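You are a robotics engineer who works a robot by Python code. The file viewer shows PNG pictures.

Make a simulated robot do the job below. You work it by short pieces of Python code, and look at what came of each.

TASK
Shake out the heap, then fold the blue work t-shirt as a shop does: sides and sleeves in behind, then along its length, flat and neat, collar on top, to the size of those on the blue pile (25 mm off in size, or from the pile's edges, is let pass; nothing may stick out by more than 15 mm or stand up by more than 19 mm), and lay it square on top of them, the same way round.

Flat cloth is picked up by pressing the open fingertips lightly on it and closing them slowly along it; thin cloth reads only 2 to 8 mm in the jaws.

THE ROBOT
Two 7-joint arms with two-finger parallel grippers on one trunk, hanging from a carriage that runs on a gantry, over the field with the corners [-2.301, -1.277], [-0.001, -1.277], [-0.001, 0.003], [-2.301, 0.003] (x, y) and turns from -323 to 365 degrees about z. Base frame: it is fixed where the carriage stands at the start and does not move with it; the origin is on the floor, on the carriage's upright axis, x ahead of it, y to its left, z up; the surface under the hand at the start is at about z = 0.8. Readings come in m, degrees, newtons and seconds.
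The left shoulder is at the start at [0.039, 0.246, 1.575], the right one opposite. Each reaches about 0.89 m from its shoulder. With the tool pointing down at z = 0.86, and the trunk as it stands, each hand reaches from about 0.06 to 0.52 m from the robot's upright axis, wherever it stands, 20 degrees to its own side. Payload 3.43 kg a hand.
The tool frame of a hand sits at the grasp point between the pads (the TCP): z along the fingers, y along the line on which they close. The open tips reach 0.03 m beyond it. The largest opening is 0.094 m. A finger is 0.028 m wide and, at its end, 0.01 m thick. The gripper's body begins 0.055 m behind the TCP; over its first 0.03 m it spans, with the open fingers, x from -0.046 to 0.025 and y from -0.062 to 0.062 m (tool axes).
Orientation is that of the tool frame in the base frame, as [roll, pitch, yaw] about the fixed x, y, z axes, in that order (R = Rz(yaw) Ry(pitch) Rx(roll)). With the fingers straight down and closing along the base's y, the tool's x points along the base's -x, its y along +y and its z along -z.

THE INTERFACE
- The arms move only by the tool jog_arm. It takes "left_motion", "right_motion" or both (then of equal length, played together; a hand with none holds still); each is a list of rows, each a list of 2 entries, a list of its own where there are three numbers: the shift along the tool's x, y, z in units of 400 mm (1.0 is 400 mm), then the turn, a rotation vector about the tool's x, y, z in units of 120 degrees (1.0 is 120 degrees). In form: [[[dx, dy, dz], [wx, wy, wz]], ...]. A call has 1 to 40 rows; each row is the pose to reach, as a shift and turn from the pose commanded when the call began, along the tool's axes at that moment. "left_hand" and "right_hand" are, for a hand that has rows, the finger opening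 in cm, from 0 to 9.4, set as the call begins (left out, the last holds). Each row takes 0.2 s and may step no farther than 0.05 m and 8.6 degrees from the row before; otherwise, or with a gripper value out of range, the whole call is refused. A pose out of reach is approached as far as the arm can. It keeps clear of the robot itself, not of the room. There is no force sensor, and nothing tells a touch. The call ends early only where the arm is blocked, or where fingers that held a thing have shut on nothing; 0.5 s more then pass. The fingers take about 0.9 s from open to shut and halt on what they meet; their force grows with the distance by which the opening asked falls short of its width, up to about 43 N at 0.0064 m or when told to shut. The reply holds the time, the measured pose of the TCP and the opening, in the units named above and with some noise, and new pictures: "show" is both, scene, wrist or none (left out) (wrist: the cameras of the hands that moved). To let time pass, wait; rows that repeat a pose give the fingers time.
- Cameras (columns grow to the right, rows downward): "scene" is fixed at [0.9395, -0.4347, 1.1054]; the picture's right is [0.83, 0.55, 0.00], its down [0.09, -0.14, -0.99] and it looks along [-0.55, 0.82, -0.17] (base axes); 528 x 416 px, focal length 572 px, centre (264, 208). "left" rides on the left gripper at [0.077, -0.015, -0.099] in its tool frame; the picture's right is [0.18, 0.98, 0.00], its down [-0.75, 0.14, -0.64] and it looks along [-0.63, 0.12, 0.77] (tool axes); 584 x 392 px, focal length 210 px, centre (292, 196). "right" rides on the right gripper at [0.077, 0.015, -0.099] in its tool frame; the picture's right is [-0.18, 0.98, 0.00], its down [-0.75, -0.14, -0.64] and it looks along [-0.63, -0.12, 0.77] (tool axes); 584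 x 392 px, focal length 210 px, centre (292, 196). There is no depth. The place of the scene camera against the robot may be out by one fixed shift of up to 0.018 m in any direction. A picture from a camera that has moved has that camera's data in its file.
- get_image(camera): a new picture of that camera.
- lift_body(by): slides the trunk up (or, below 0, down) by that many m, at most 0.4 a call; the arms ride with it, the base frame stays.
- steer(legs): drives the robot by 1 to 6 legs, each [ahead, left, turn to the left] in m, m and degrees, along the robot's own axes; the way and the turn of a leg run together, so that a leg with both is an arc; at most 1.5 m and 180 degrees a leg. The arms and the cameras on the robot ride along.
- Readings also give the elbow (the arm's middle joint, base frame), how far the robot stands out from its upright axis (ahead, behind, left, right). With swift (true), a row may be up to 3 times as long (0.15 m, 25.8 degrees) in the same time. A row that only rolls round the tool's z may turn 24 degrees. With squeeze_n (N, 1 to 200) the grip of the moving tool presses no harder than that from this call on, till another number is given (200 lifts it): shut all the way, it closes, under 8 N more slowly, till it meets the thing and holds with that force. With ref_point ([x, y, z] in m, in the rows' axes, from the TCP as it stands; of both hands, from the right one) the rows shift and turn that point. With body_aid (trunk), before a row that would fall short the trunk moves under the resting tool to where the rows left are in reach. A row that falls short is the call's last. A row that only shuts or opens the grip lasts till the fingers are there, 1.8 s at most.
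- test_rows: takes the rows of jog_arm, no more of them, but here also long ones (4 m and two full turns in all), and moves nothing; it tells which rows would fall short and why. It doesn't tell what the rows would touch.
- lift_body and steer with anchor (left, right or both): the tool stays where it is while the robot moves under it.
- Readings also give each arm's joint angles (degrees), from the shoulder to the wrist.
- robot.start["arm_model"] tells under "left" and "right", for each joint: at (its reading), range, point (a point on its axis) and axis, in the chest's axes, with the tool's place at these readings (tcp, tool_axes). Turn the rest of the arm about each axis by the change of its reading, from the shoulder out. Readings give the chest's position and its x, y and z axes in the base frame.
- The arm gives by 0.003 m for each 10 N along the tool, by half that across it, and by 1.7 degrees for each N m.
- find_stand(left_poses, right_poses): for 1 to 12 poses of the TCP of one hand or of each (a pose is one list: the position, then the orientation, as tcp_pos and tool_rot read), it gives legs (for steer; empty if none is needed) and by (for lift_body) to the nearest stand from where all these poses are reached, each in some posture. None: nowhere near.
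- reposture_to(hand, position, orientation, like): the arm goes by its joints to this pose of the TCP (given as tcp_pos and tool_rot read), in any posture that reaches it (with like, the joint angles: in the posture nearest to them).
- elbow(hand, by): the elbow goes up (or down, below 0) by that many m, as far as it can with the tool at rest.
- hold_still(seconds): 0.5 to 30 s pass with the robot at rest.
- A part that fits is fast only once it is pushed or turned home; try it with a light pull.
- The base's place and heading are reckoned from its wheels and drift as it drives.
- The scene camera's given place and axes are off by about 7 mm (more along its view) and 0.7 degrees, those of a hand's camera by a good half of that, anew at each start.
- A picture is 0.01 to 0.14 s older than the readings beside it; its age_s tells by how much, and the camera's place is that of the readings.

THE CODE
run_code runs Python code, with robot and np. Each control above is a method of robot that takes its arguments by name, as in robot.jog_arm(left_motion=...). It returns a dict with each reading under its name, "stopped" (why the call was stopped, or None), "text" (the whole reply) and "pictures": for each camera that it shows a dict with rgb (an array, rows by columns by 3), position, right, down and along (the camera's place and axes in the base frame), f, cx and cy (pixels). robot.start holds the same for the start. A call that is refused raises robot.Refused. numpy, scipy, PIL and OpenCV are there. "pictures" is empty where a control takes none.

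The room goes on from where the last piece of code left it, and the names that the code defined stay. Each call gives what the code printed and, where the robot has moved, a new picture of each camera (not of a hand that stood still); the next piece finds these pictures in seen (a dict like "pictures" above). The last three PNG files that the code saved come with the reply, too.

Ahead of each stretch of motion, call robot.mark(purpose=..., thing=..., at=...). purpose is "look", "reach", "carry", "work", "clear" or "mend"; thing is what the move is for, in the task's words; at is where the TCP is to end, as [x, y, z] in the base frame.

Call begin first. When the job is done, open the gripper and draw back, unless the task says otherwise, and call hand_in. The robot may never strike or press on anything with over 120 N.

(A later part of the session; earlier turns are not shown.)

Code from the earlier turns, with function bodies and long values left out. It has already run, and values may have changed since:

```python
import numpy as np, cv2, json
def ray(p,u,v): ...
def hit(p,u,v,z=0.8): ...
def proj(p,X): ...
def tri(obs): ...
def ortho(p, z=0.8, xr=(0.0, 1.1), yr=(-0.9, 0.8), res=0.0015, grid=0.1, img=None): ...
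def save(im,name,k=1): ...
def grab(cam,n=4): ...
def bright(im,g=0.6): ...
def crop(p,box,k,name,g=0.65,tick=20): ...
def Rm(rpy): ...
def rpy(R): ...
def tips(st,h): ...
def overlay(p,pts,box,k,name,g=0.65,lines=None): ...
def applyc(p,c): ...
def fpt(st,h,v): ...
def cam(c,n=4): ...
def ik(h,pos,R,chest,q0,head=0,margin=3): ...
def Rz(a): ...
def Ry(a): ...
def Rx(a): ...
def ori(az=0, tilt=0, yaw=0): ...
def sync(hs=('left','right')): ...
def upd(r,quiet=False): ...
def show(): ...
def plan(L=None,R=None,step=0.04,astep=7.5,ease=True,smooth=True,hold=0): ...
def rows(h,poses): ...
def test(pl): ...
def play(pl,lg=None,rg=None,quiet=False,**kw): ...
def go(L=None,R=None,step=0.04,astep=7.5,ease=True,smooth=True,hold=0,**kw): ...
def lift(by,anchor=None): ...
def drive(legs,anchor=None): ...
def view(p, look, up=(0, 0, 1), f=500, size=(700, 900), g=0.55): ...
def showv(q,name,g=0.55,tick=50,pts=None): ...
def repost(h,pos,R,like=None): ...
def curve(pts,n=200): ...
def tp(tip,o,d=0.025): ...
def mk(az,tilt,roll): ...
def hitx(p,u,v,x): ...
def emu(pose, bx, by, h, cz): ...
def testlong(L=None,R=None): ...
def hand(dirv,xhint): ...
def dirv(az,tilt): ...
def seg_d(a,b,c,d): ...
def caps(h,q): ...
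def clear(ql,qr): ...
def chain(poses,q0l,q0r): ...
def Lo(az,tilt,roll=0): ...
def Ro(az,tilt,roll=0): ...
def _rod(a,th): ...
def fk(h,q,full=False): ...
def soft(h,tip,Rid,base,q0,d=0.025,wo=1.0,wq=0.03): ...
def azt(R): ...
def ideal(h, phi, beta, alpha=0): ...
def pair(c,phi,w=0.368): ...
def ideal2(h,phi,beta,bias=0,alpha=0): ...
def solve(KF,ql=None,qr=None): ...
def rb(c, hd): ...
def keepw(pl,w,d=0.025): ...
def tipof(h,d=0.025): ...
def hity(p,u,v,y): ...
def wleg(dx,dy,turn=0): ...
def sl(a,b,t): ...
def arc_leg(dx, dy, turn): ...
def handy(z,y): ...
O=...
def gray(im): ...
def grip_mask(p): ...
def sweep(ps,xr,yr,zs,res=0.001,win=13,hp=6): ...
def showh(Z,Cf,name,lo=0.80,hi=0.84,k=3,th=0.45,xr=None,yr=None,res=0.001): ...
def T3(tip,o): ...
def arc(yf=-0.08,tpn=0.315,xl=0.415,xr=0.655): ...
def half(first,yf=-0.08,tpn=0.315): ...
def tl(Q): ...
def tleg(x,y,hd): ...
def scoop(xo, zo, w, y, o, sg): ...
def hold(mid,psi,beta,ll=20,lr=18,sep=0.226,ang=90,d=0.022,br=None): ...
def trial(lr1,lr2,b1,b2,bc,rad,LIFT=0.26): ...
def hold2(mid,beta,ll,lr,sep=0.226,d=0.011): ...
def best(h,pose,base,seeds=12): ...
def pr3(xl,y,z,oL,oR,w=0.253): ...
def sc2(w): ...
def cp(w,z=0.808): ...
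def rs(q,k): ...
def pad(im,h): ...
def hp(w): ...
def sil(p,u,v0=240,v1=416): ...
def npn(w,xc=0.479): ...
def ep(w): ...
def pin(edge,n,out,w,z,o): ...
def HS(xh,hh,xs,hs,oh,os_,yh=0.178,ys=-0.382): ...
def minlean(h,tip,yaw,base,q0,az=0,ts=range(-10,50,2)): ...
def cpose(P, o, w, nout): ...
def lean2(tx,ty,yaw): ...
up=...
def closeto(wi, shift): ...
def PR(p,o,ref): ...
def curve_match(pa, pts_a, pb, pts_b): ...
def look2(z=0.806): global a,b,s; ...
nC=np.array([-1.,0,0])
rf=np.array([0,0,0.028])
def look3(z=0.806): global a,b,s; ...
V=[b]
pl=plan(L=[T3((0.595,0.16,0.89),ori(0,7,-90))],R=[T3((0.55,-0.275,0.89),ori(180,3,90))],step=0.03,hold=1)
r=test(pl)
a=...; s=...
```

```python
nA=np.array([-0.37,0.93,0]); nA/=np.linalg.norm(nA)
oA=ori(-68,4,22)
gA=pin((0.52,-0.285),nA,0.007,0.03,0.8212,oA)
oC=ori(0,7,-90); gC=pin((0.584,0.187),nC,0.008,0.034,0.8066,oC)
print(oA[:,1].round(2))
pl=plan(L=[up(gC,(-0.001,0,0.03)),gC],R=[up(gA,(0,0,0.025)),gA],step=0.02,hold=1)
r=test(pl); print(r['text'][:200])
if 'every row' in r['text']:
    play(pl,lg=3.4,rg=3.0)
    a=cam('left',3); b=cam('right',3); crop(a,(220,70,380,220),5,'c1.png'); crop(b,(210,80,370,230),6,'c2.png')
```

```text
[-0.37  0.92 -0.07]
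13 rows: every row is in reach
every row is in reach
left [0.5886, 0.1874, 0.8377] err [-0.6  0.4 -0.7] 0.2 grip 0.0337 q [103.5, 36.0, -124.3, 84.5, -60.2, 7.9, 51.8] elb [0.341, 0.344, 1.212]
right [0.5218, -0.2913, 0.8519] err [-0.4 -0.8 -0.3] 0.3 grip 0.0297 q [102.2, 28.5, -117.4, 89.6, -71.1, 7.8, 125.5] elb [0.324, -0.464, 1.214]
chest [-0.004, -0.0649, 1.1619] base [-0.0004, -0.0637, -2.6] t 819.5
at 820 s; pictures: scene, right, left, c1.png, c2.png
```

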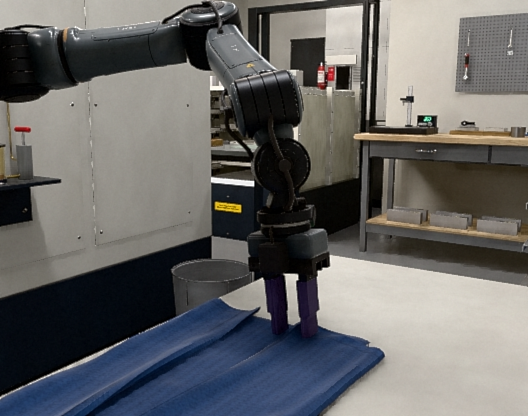

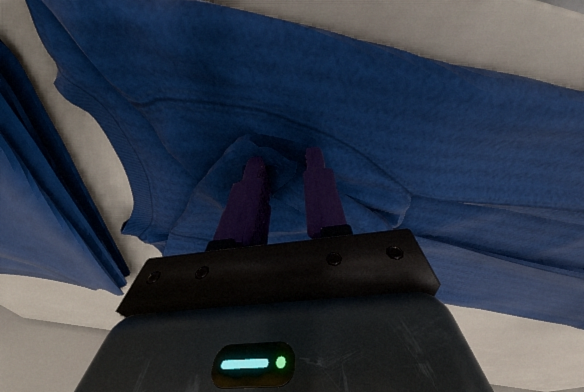

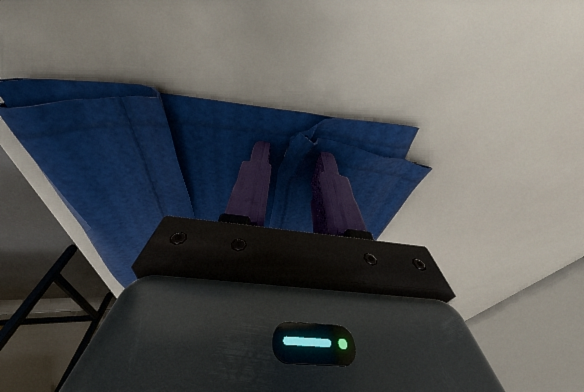

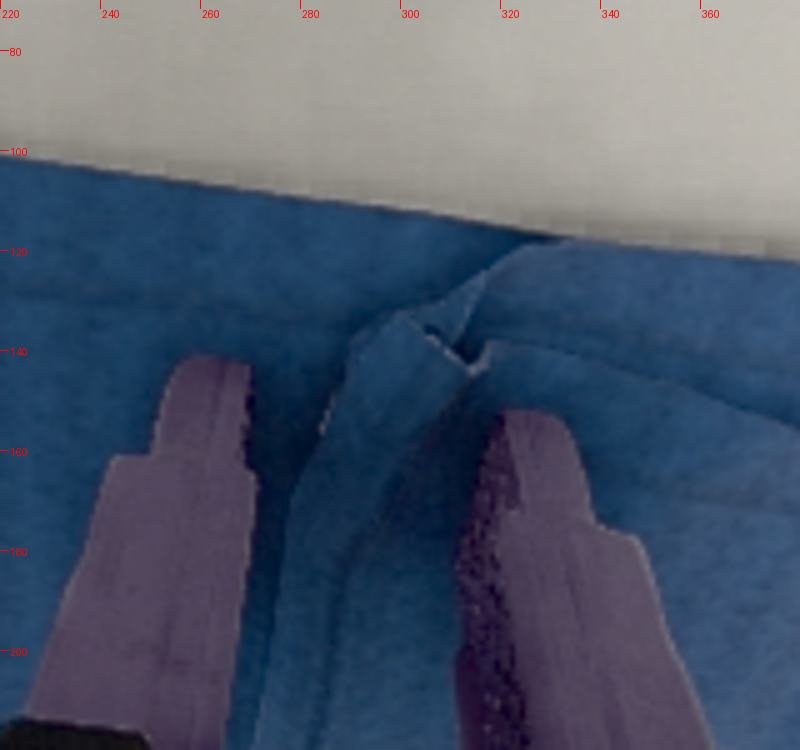

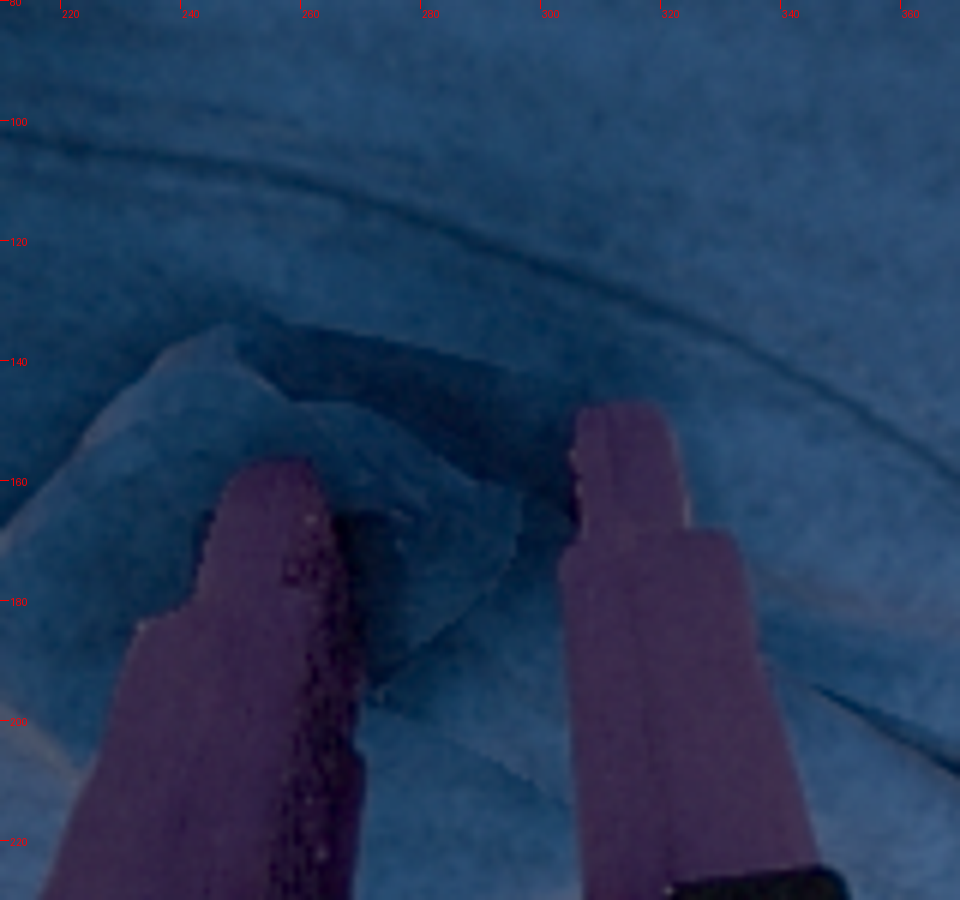

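```python
for wi,xo,out,hd_ in ((0.022,0.584,0.001,1),(0.011,0.592,-0.006,1),(0.0,0.598,-0.011,3)):
    ww=max(wi,0.003)
    r=go(L=[scoop(xo,0.8064,ww,0.187,oC,+1)],R=[pin((0.52,-0.285),nA,out,ww,0.8185,oA)],step=0.003,ease=False,hold=hd_,lg=wi*100,rg=wi*100,quiet=wi>0)
    if r.get('stopped'): break
a=cam('left',3); b=cam('right',3); crop(a,(220,70,380,220),5,'c1.png'); crop(b,(210,80,370,230),6,'c2.png')
```

```text
left [0.5954, 0.1867, 0.8358] err [-0.4 -0.3 -0.6] 0.3 grip 0.0031 q [102.9, 35.1, -124.2, 82.6, -60.0, 8.5, 51.0] elb [0.344, 0.339, 1.21]
right [0.5247, -0.2955, 0.8489] err [ 0.9 -0.8  0.4] 0.3 grip 0.0024 q [101.9, 28.6, -117.6, 88.8, -70.9, 7.8, 124.6] elb [0.324, -0.465, 1.212]
chest [-0.0038, -0.0648, 1.1619] base [-0.0004, -0.0637, -2.6] t 822.4
at 823 s; pictures: scene, right, left, c1.png, c2.png
```

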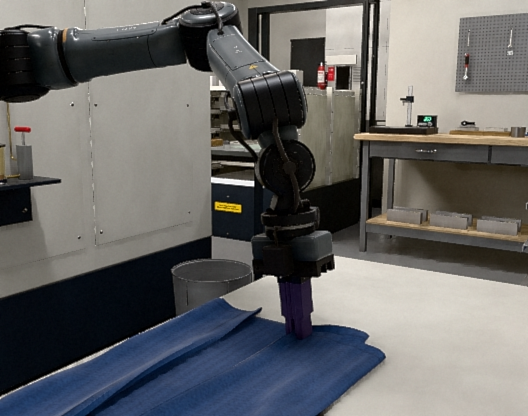

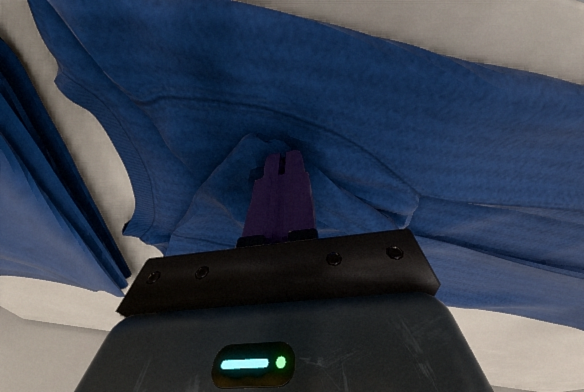

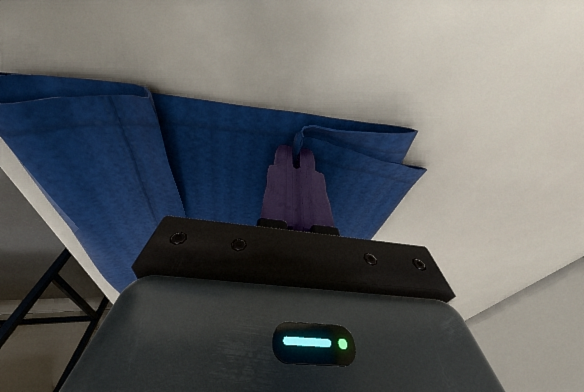

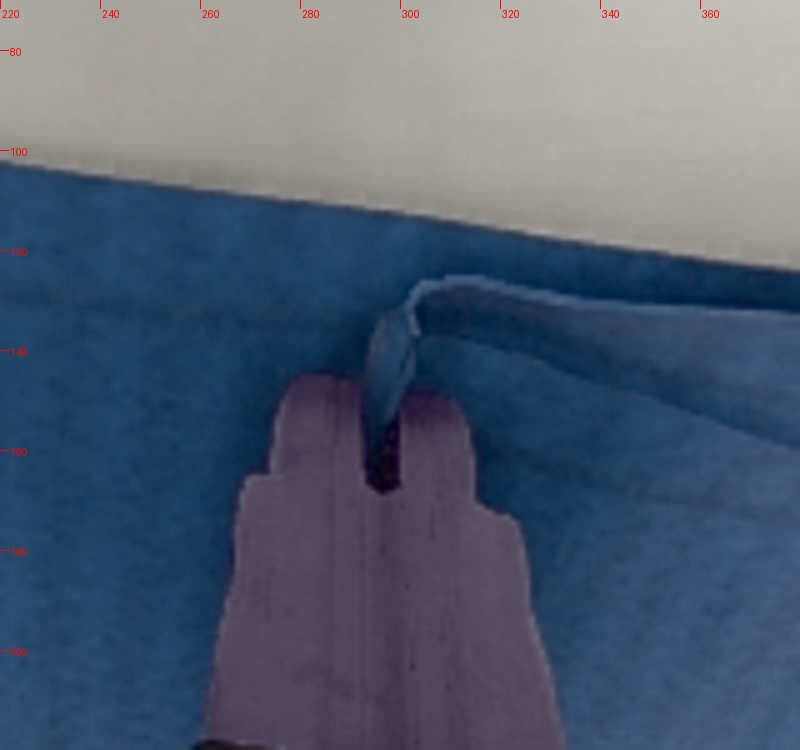

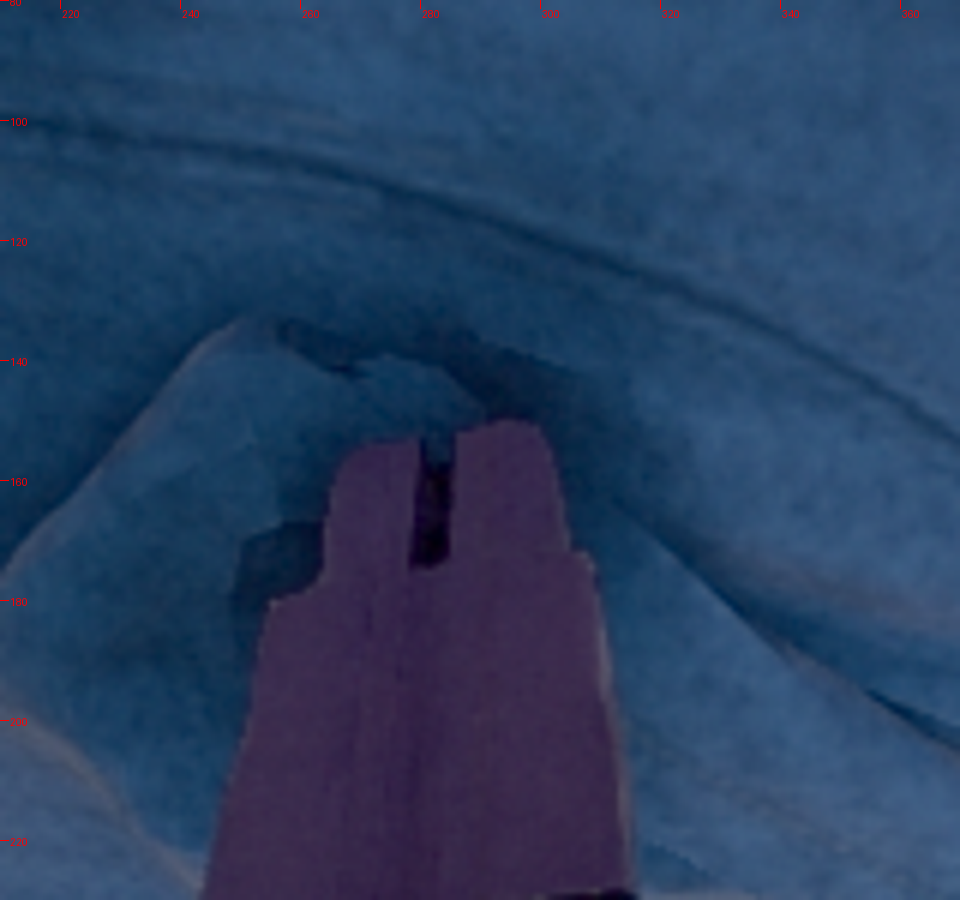

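```python
L1=[PR((0.602,0.187,0.82),ori(0,8,-90),rf),PR((0.615,0.188,0.835),ori(0,9,-90),rf),PR((0.66,0.189,0.86),ori(0,11,-90),rf),PR((0.70,0.19,0.868),ori(0,13,-90),rf)]
R1=[PR((0.528,-0.293,0.865),lean2(2,-2,48),rf),PR((0.57,-0.289,0.925),lean2(6,0,85),rf),PR((0.645,-0.286,0.975),lean2(11,0,95),rf),PR((0.705,-0.285,0.99),lean2(15,0,100),rf)]
pl=plan(L=L1,R=R1,step=0.022,hold=1)
r=test(pl); print(r['text'][:200])
if 'every row' in r['text']:
    play(pl); look3()
```

```text
18 rows: every row is in reach
every row is in reach
left [0.6929, 0.1897, 0.8944] err [-0.8 -0.3 -0.9] 0.2 grip 0.0031 q [104.2, 24.9, -125.5, 60.1, -59.6, 16.9, 42.3] elb [0.366, 0.284, 1.221]
right [0.6979, -0.2853, 1.0166] err [ 0.1 -0.3 -0.4] 0.2 grip 0.0022 q [113.6, 8.9, -129.7, 48.9, -64.4, 31.6, 31.6] elb [0.341, -0.356, 1.278]
chest [-0.0039, -0.0648, 1.161] base [-0.0004, -0.0637, -2.6] t 826.7
at 827 s; pictures: scene, right, left, w.png, c3.png
```

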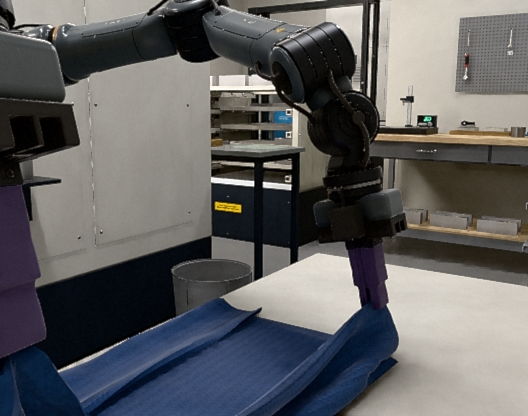

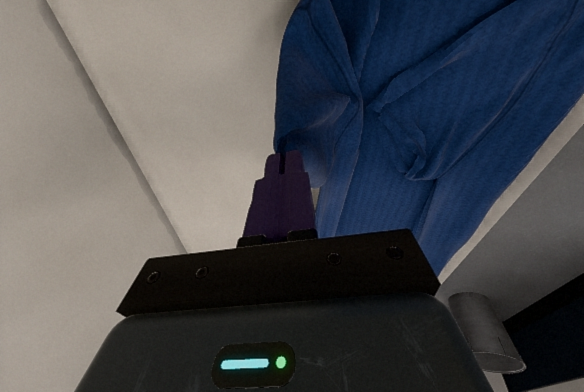

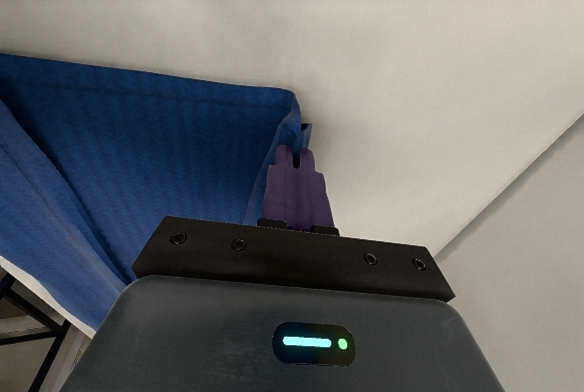

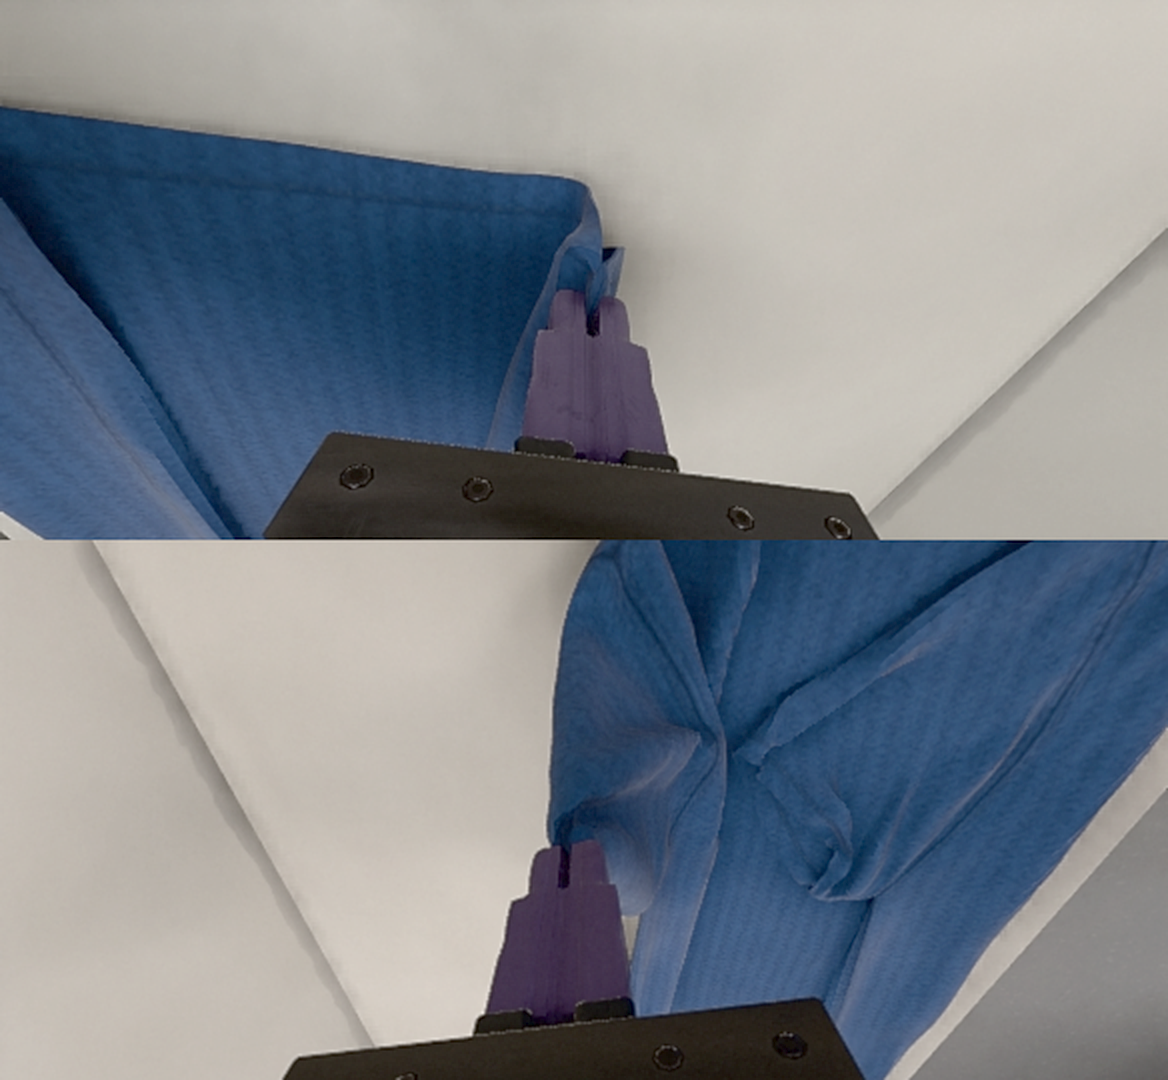

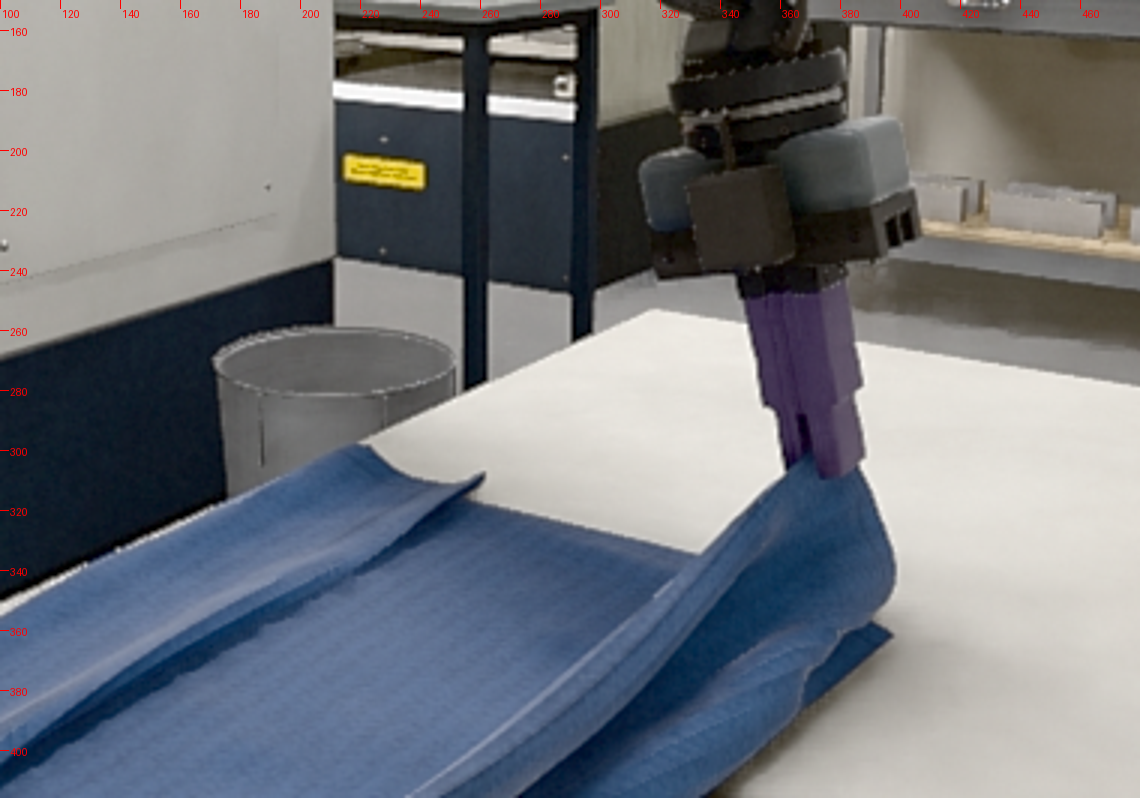

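```python
pl=plan(L=[PR((0.735,0.191,0.865),ori(0,16,-90),rf),PR((0.765,0.191,0.845),ori(0,20,-90),rf)],R=[PR((0.755,-0.29,0.99),lean2(22,0,100),rf),PR((0.80,-0.293,0.955),lean2(28,0,100),rf)],step=0.015,hold=1)
r=test(pl); print(r['text'][:200])
if 'every row' in r['text']:
    play(pl); look3()
    O(b,'or.png',xr=(0.40,0.85),yr=(-0.45,0.10),res=0.0005,z=0.806,grid=0.02)
```

```text
9 rows: every row is in reach
every row is in reach
left [0.7545, 0.1908, 0.8701] err [-0.9 -0.2 -1.2] 0.1 grip 0.0031 q [96.7, 17.2, -127.2, 41.5, -51.8, 18.9, 37.9] elb [0.382, 0.24, 1.181]
right [0.7871, -0.2937, 0.9796] err [ 0.2 -0.7 -0.1] 0.1 grip 0.002 q [100.0, -0.6, -135.1, 21.4, -50.8, 31.7, 28.5] elb [0.362, -0.303, 1.198]
chest [-0.0039, -0.0648, 1.1611] base [-0.0004, -0.0637, -2.6] t 829.7
at 830 s; pictures: scene, right, left, w.png, c3.png, or.png
```

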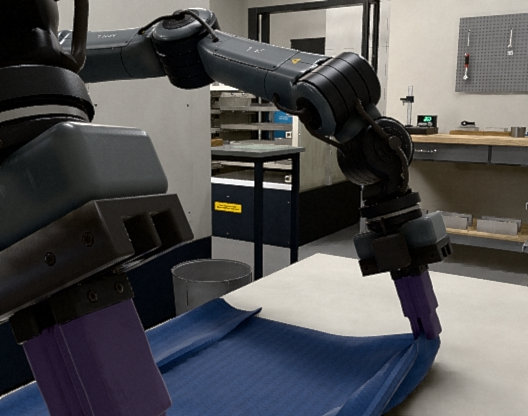

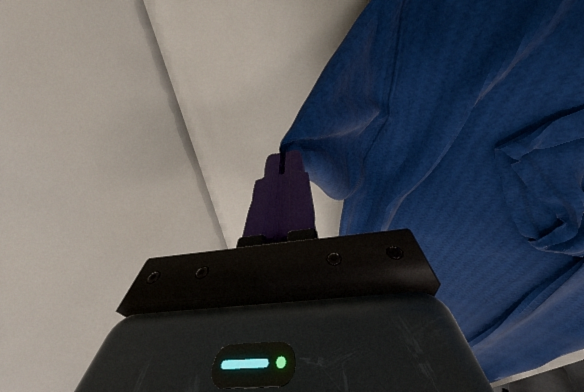

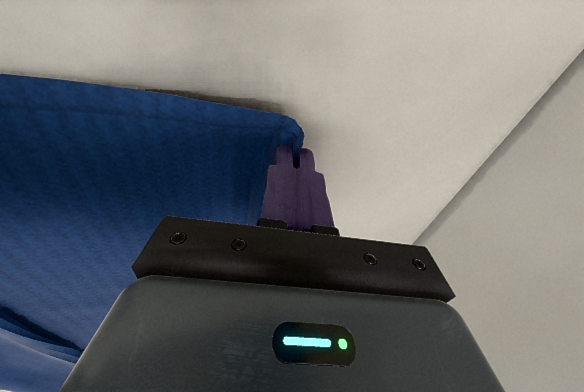

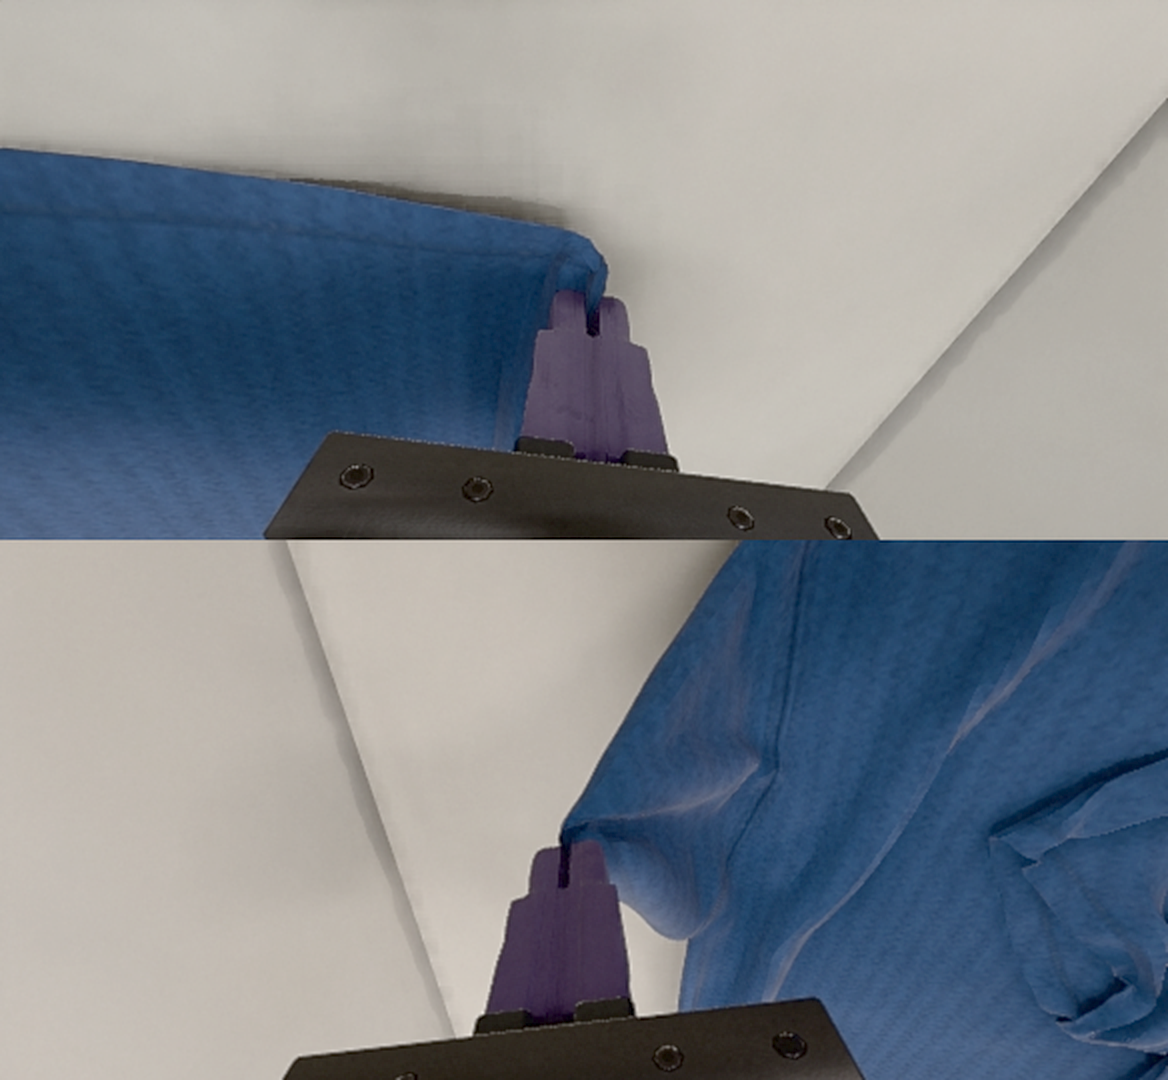

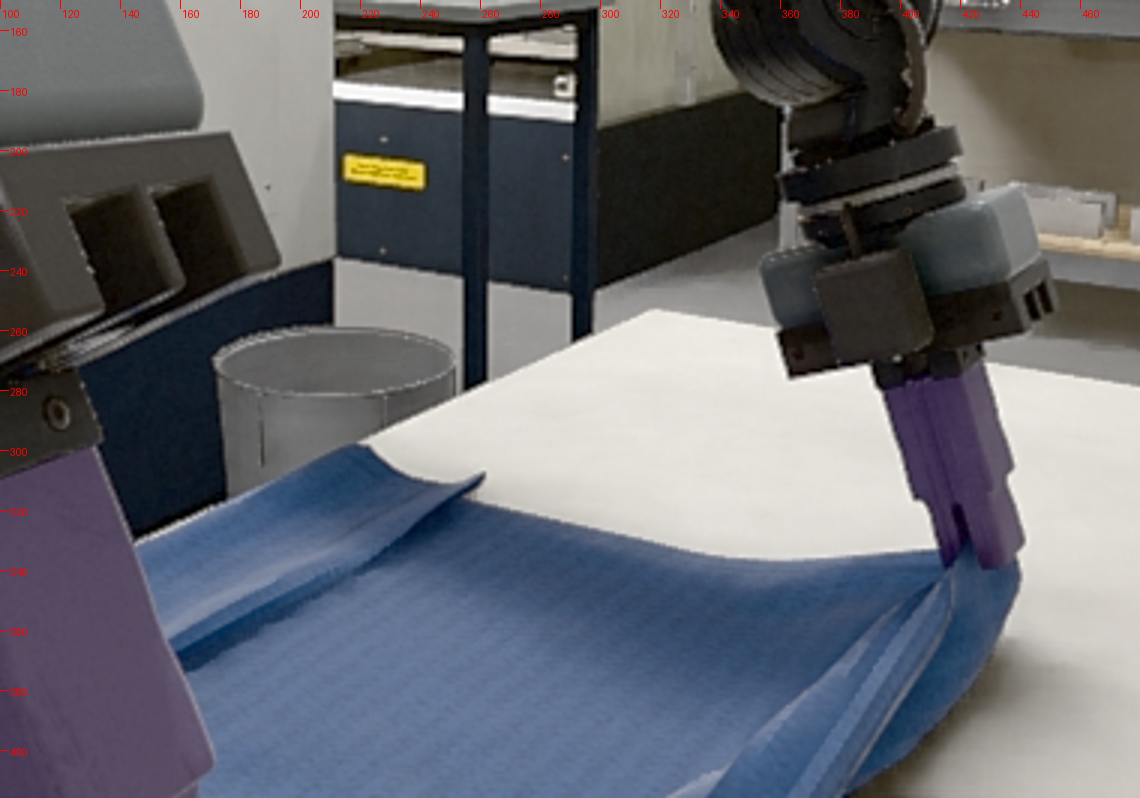

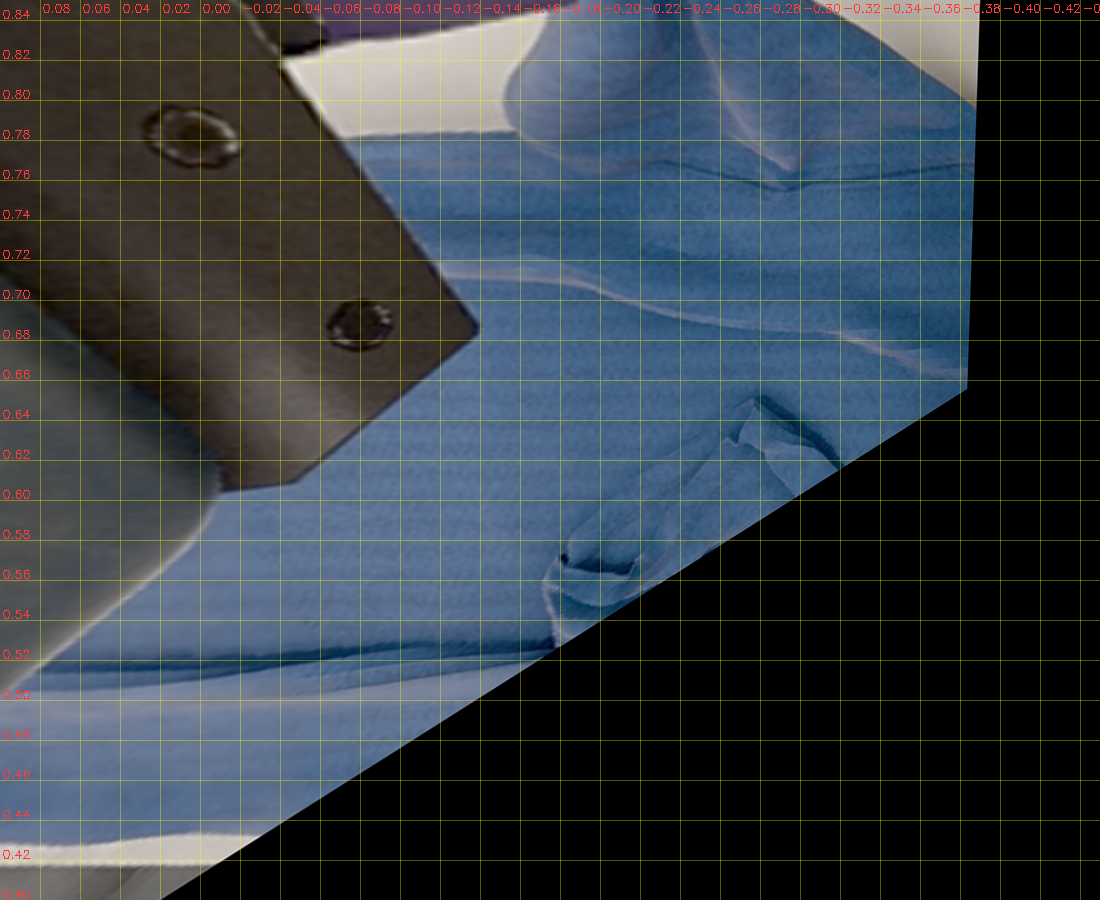

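```python
pl=plan(L=[PR((0.768,0.193,0.85),ori(0,20,-90),rf)],R=[PR((0.812,-0.305,0.995),lean2(30,0,100),rf)],step=0.012,hold=1)
r=test(pl); print(r['text'][:200])
if 'every row' in r['text']:
    play(pl); look3()
    O(b,'or.png',xr=(0.40,0.85),yr=(-0.45,0.10),res=0.0005,z=0.806,grid=0.02)
```

```text
6 rows: every row is in reach
every row is in reach
left [0.7573, 0.1928, 0.8752] err [-1.1 -0.2 -1.1] 0.1 grip 0.0031 q [96.9, 16.7, -127.6, 40.1, -52.1, 20.0, 37.4] elb [0.382, 0.237, 1.182]
right [0.7979, -0.3055, 1.0195] err [-0.1 -0.5  0.3] 0.4 grip 0.002 q [101.5, -2.5, -144.0, 16.5, -46.7, 40.7, 32.7] elb [0.362, -0.296, 1.204]
chest [-0.0039, -0.0649, 1.1611] base [-0.0004, -0.0637, -2.6] t 831.2
at 832 s; pictures: scene, right, left, w.png, c3.png, or.png
```

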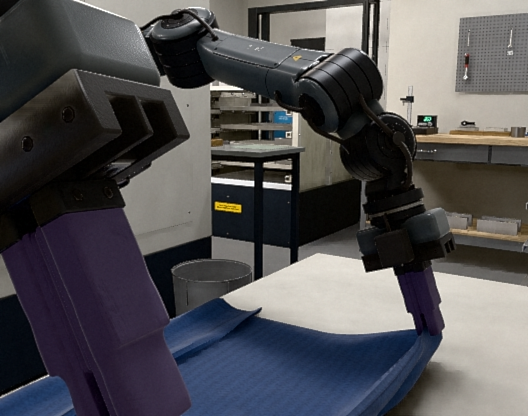

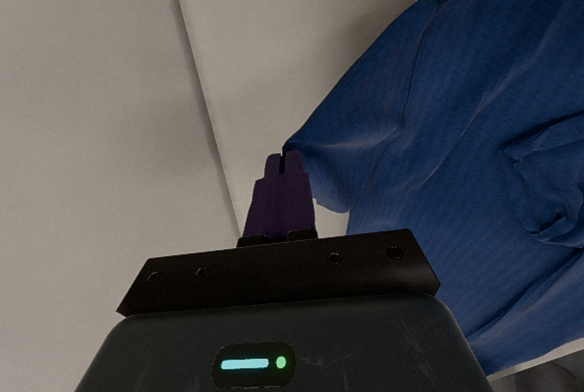

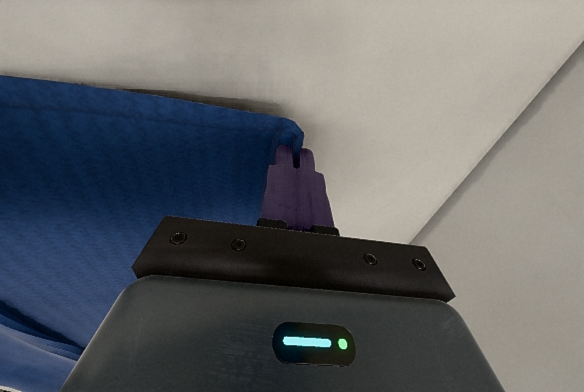

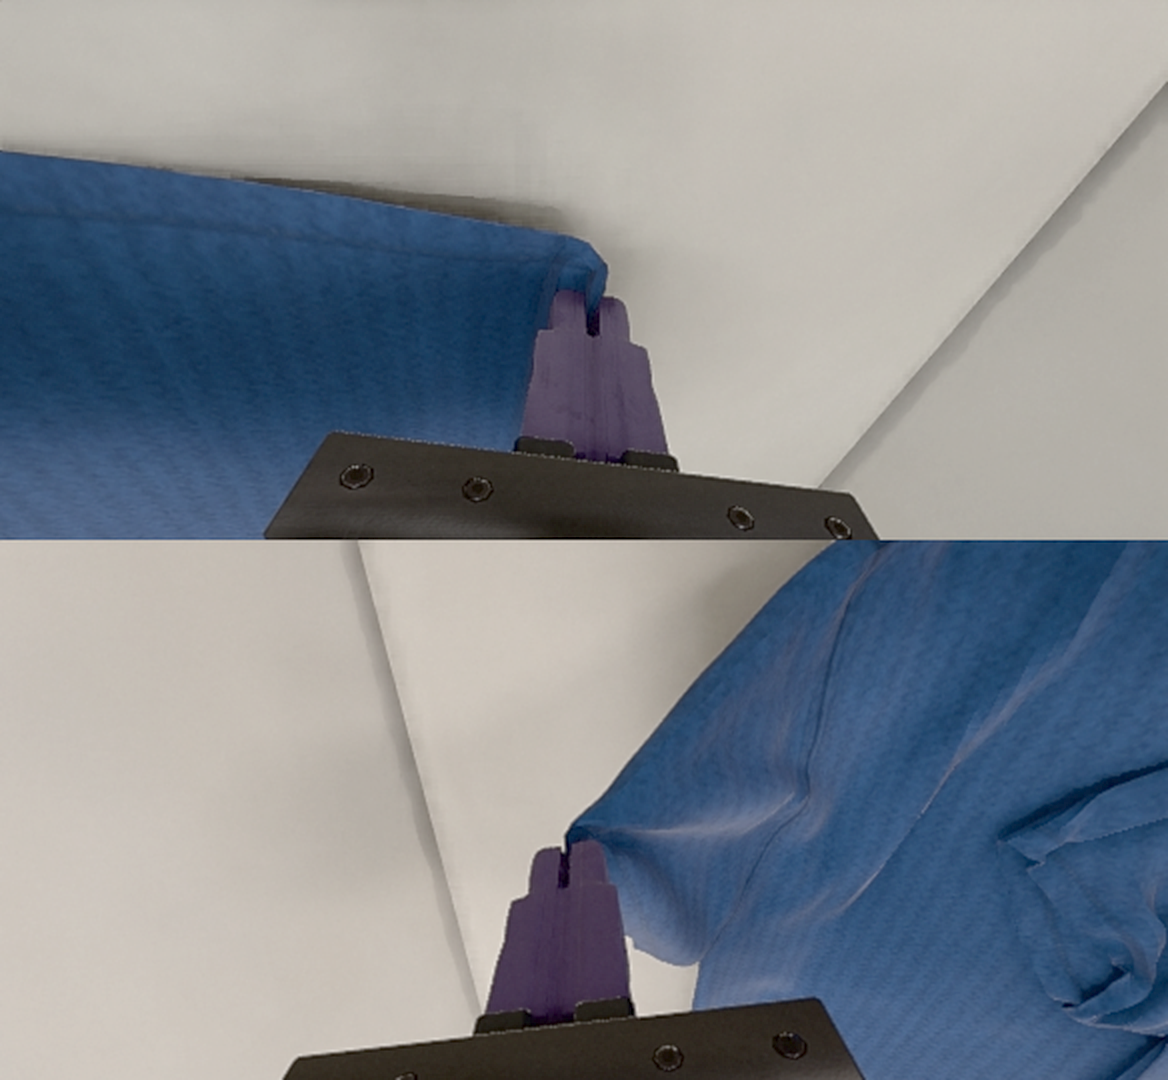

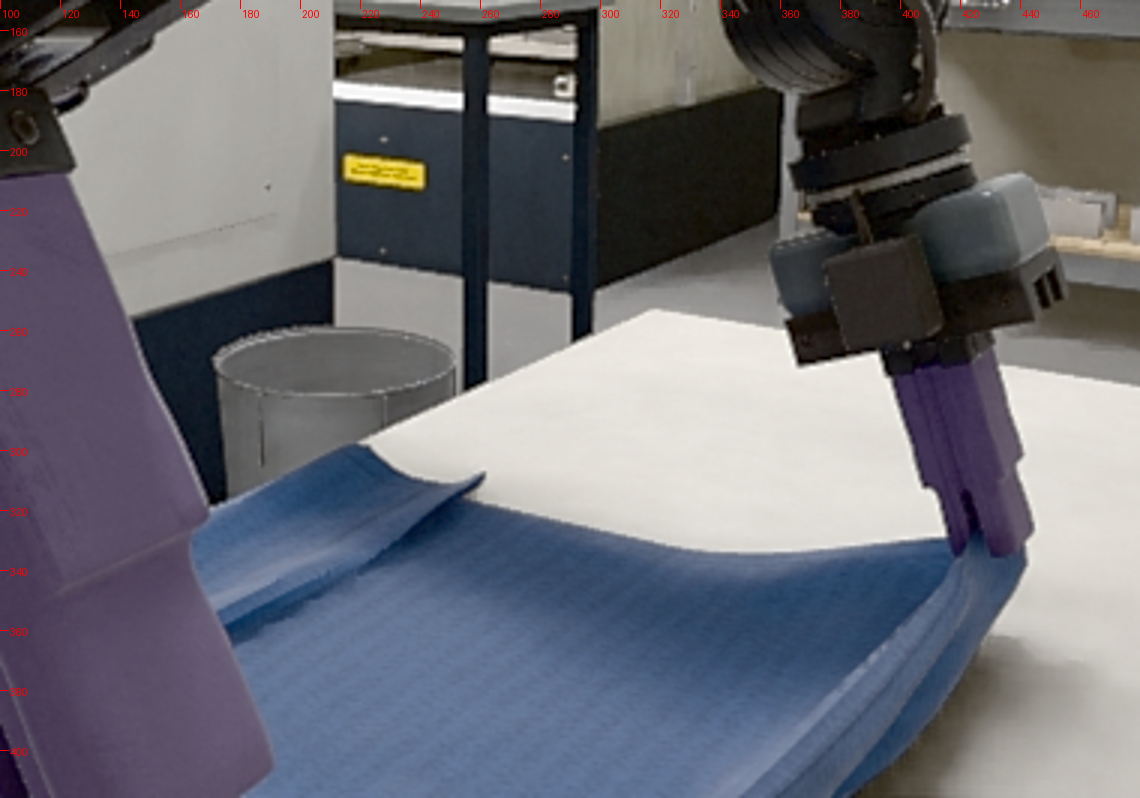

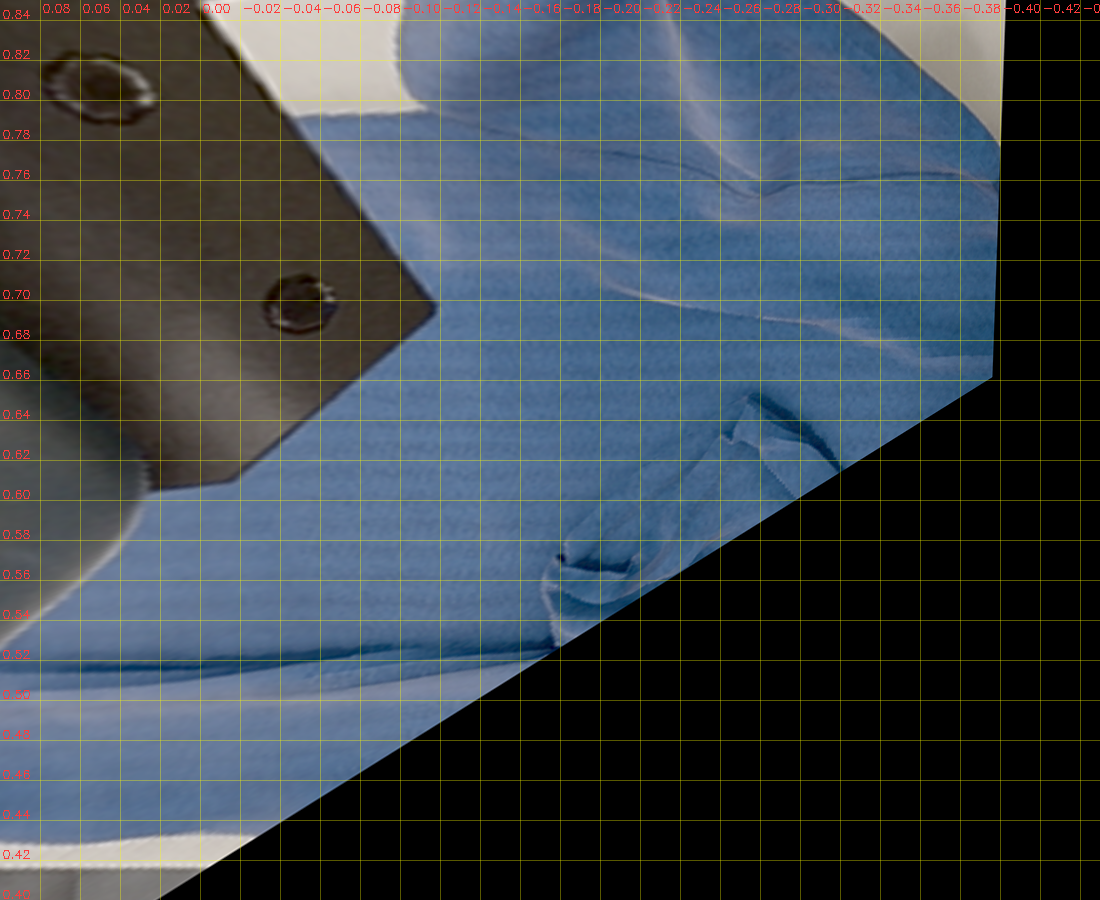

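```python
pl=plan(L=[PR((0.768,0.193,0.848),ori(0,20,-90),rf)],R=[PR((0.828,-0.305,1.008),lean2(38,0,100),rf)],step=0.01,astep=3,hold=1)
r=test(pl); print(r['text'][:200])
if 'every row' in r['text']:
    play(pl); look3()
    O(b,'or.png',xr=(0.40,0.85),yr=(-0.45,0.10),res=0.0005,z=0.806,grid=0.02)
```

```text
5 rows: every row is in reach
every row is in reach
left [0.7578, 0.1927, 0.8737] err [-0.6 -0.3 -0.6] 0.1 grip 0.0031 q [96.6, 16.4, -127.7, 39.6, -52.0, 20.2, 37.3] elb [0.383, 0.236, 1.18]
right [0.8112, -0.3061, 1.03] err [ 0.4 -1.1 -0.1] 0.1 grip 0.002 q [103.1, 5.4, -122.0, 27.3, -50.1, 16.8, 22.8] elb [0.358, -0.334, 1.222]
chest [-0.004, -0.0649, 1.1611] base [-0.0004, -0.0637, -2.6] t 833.2
at 834 s; pictures: scene, right, w.png, c3.png, or.png
```

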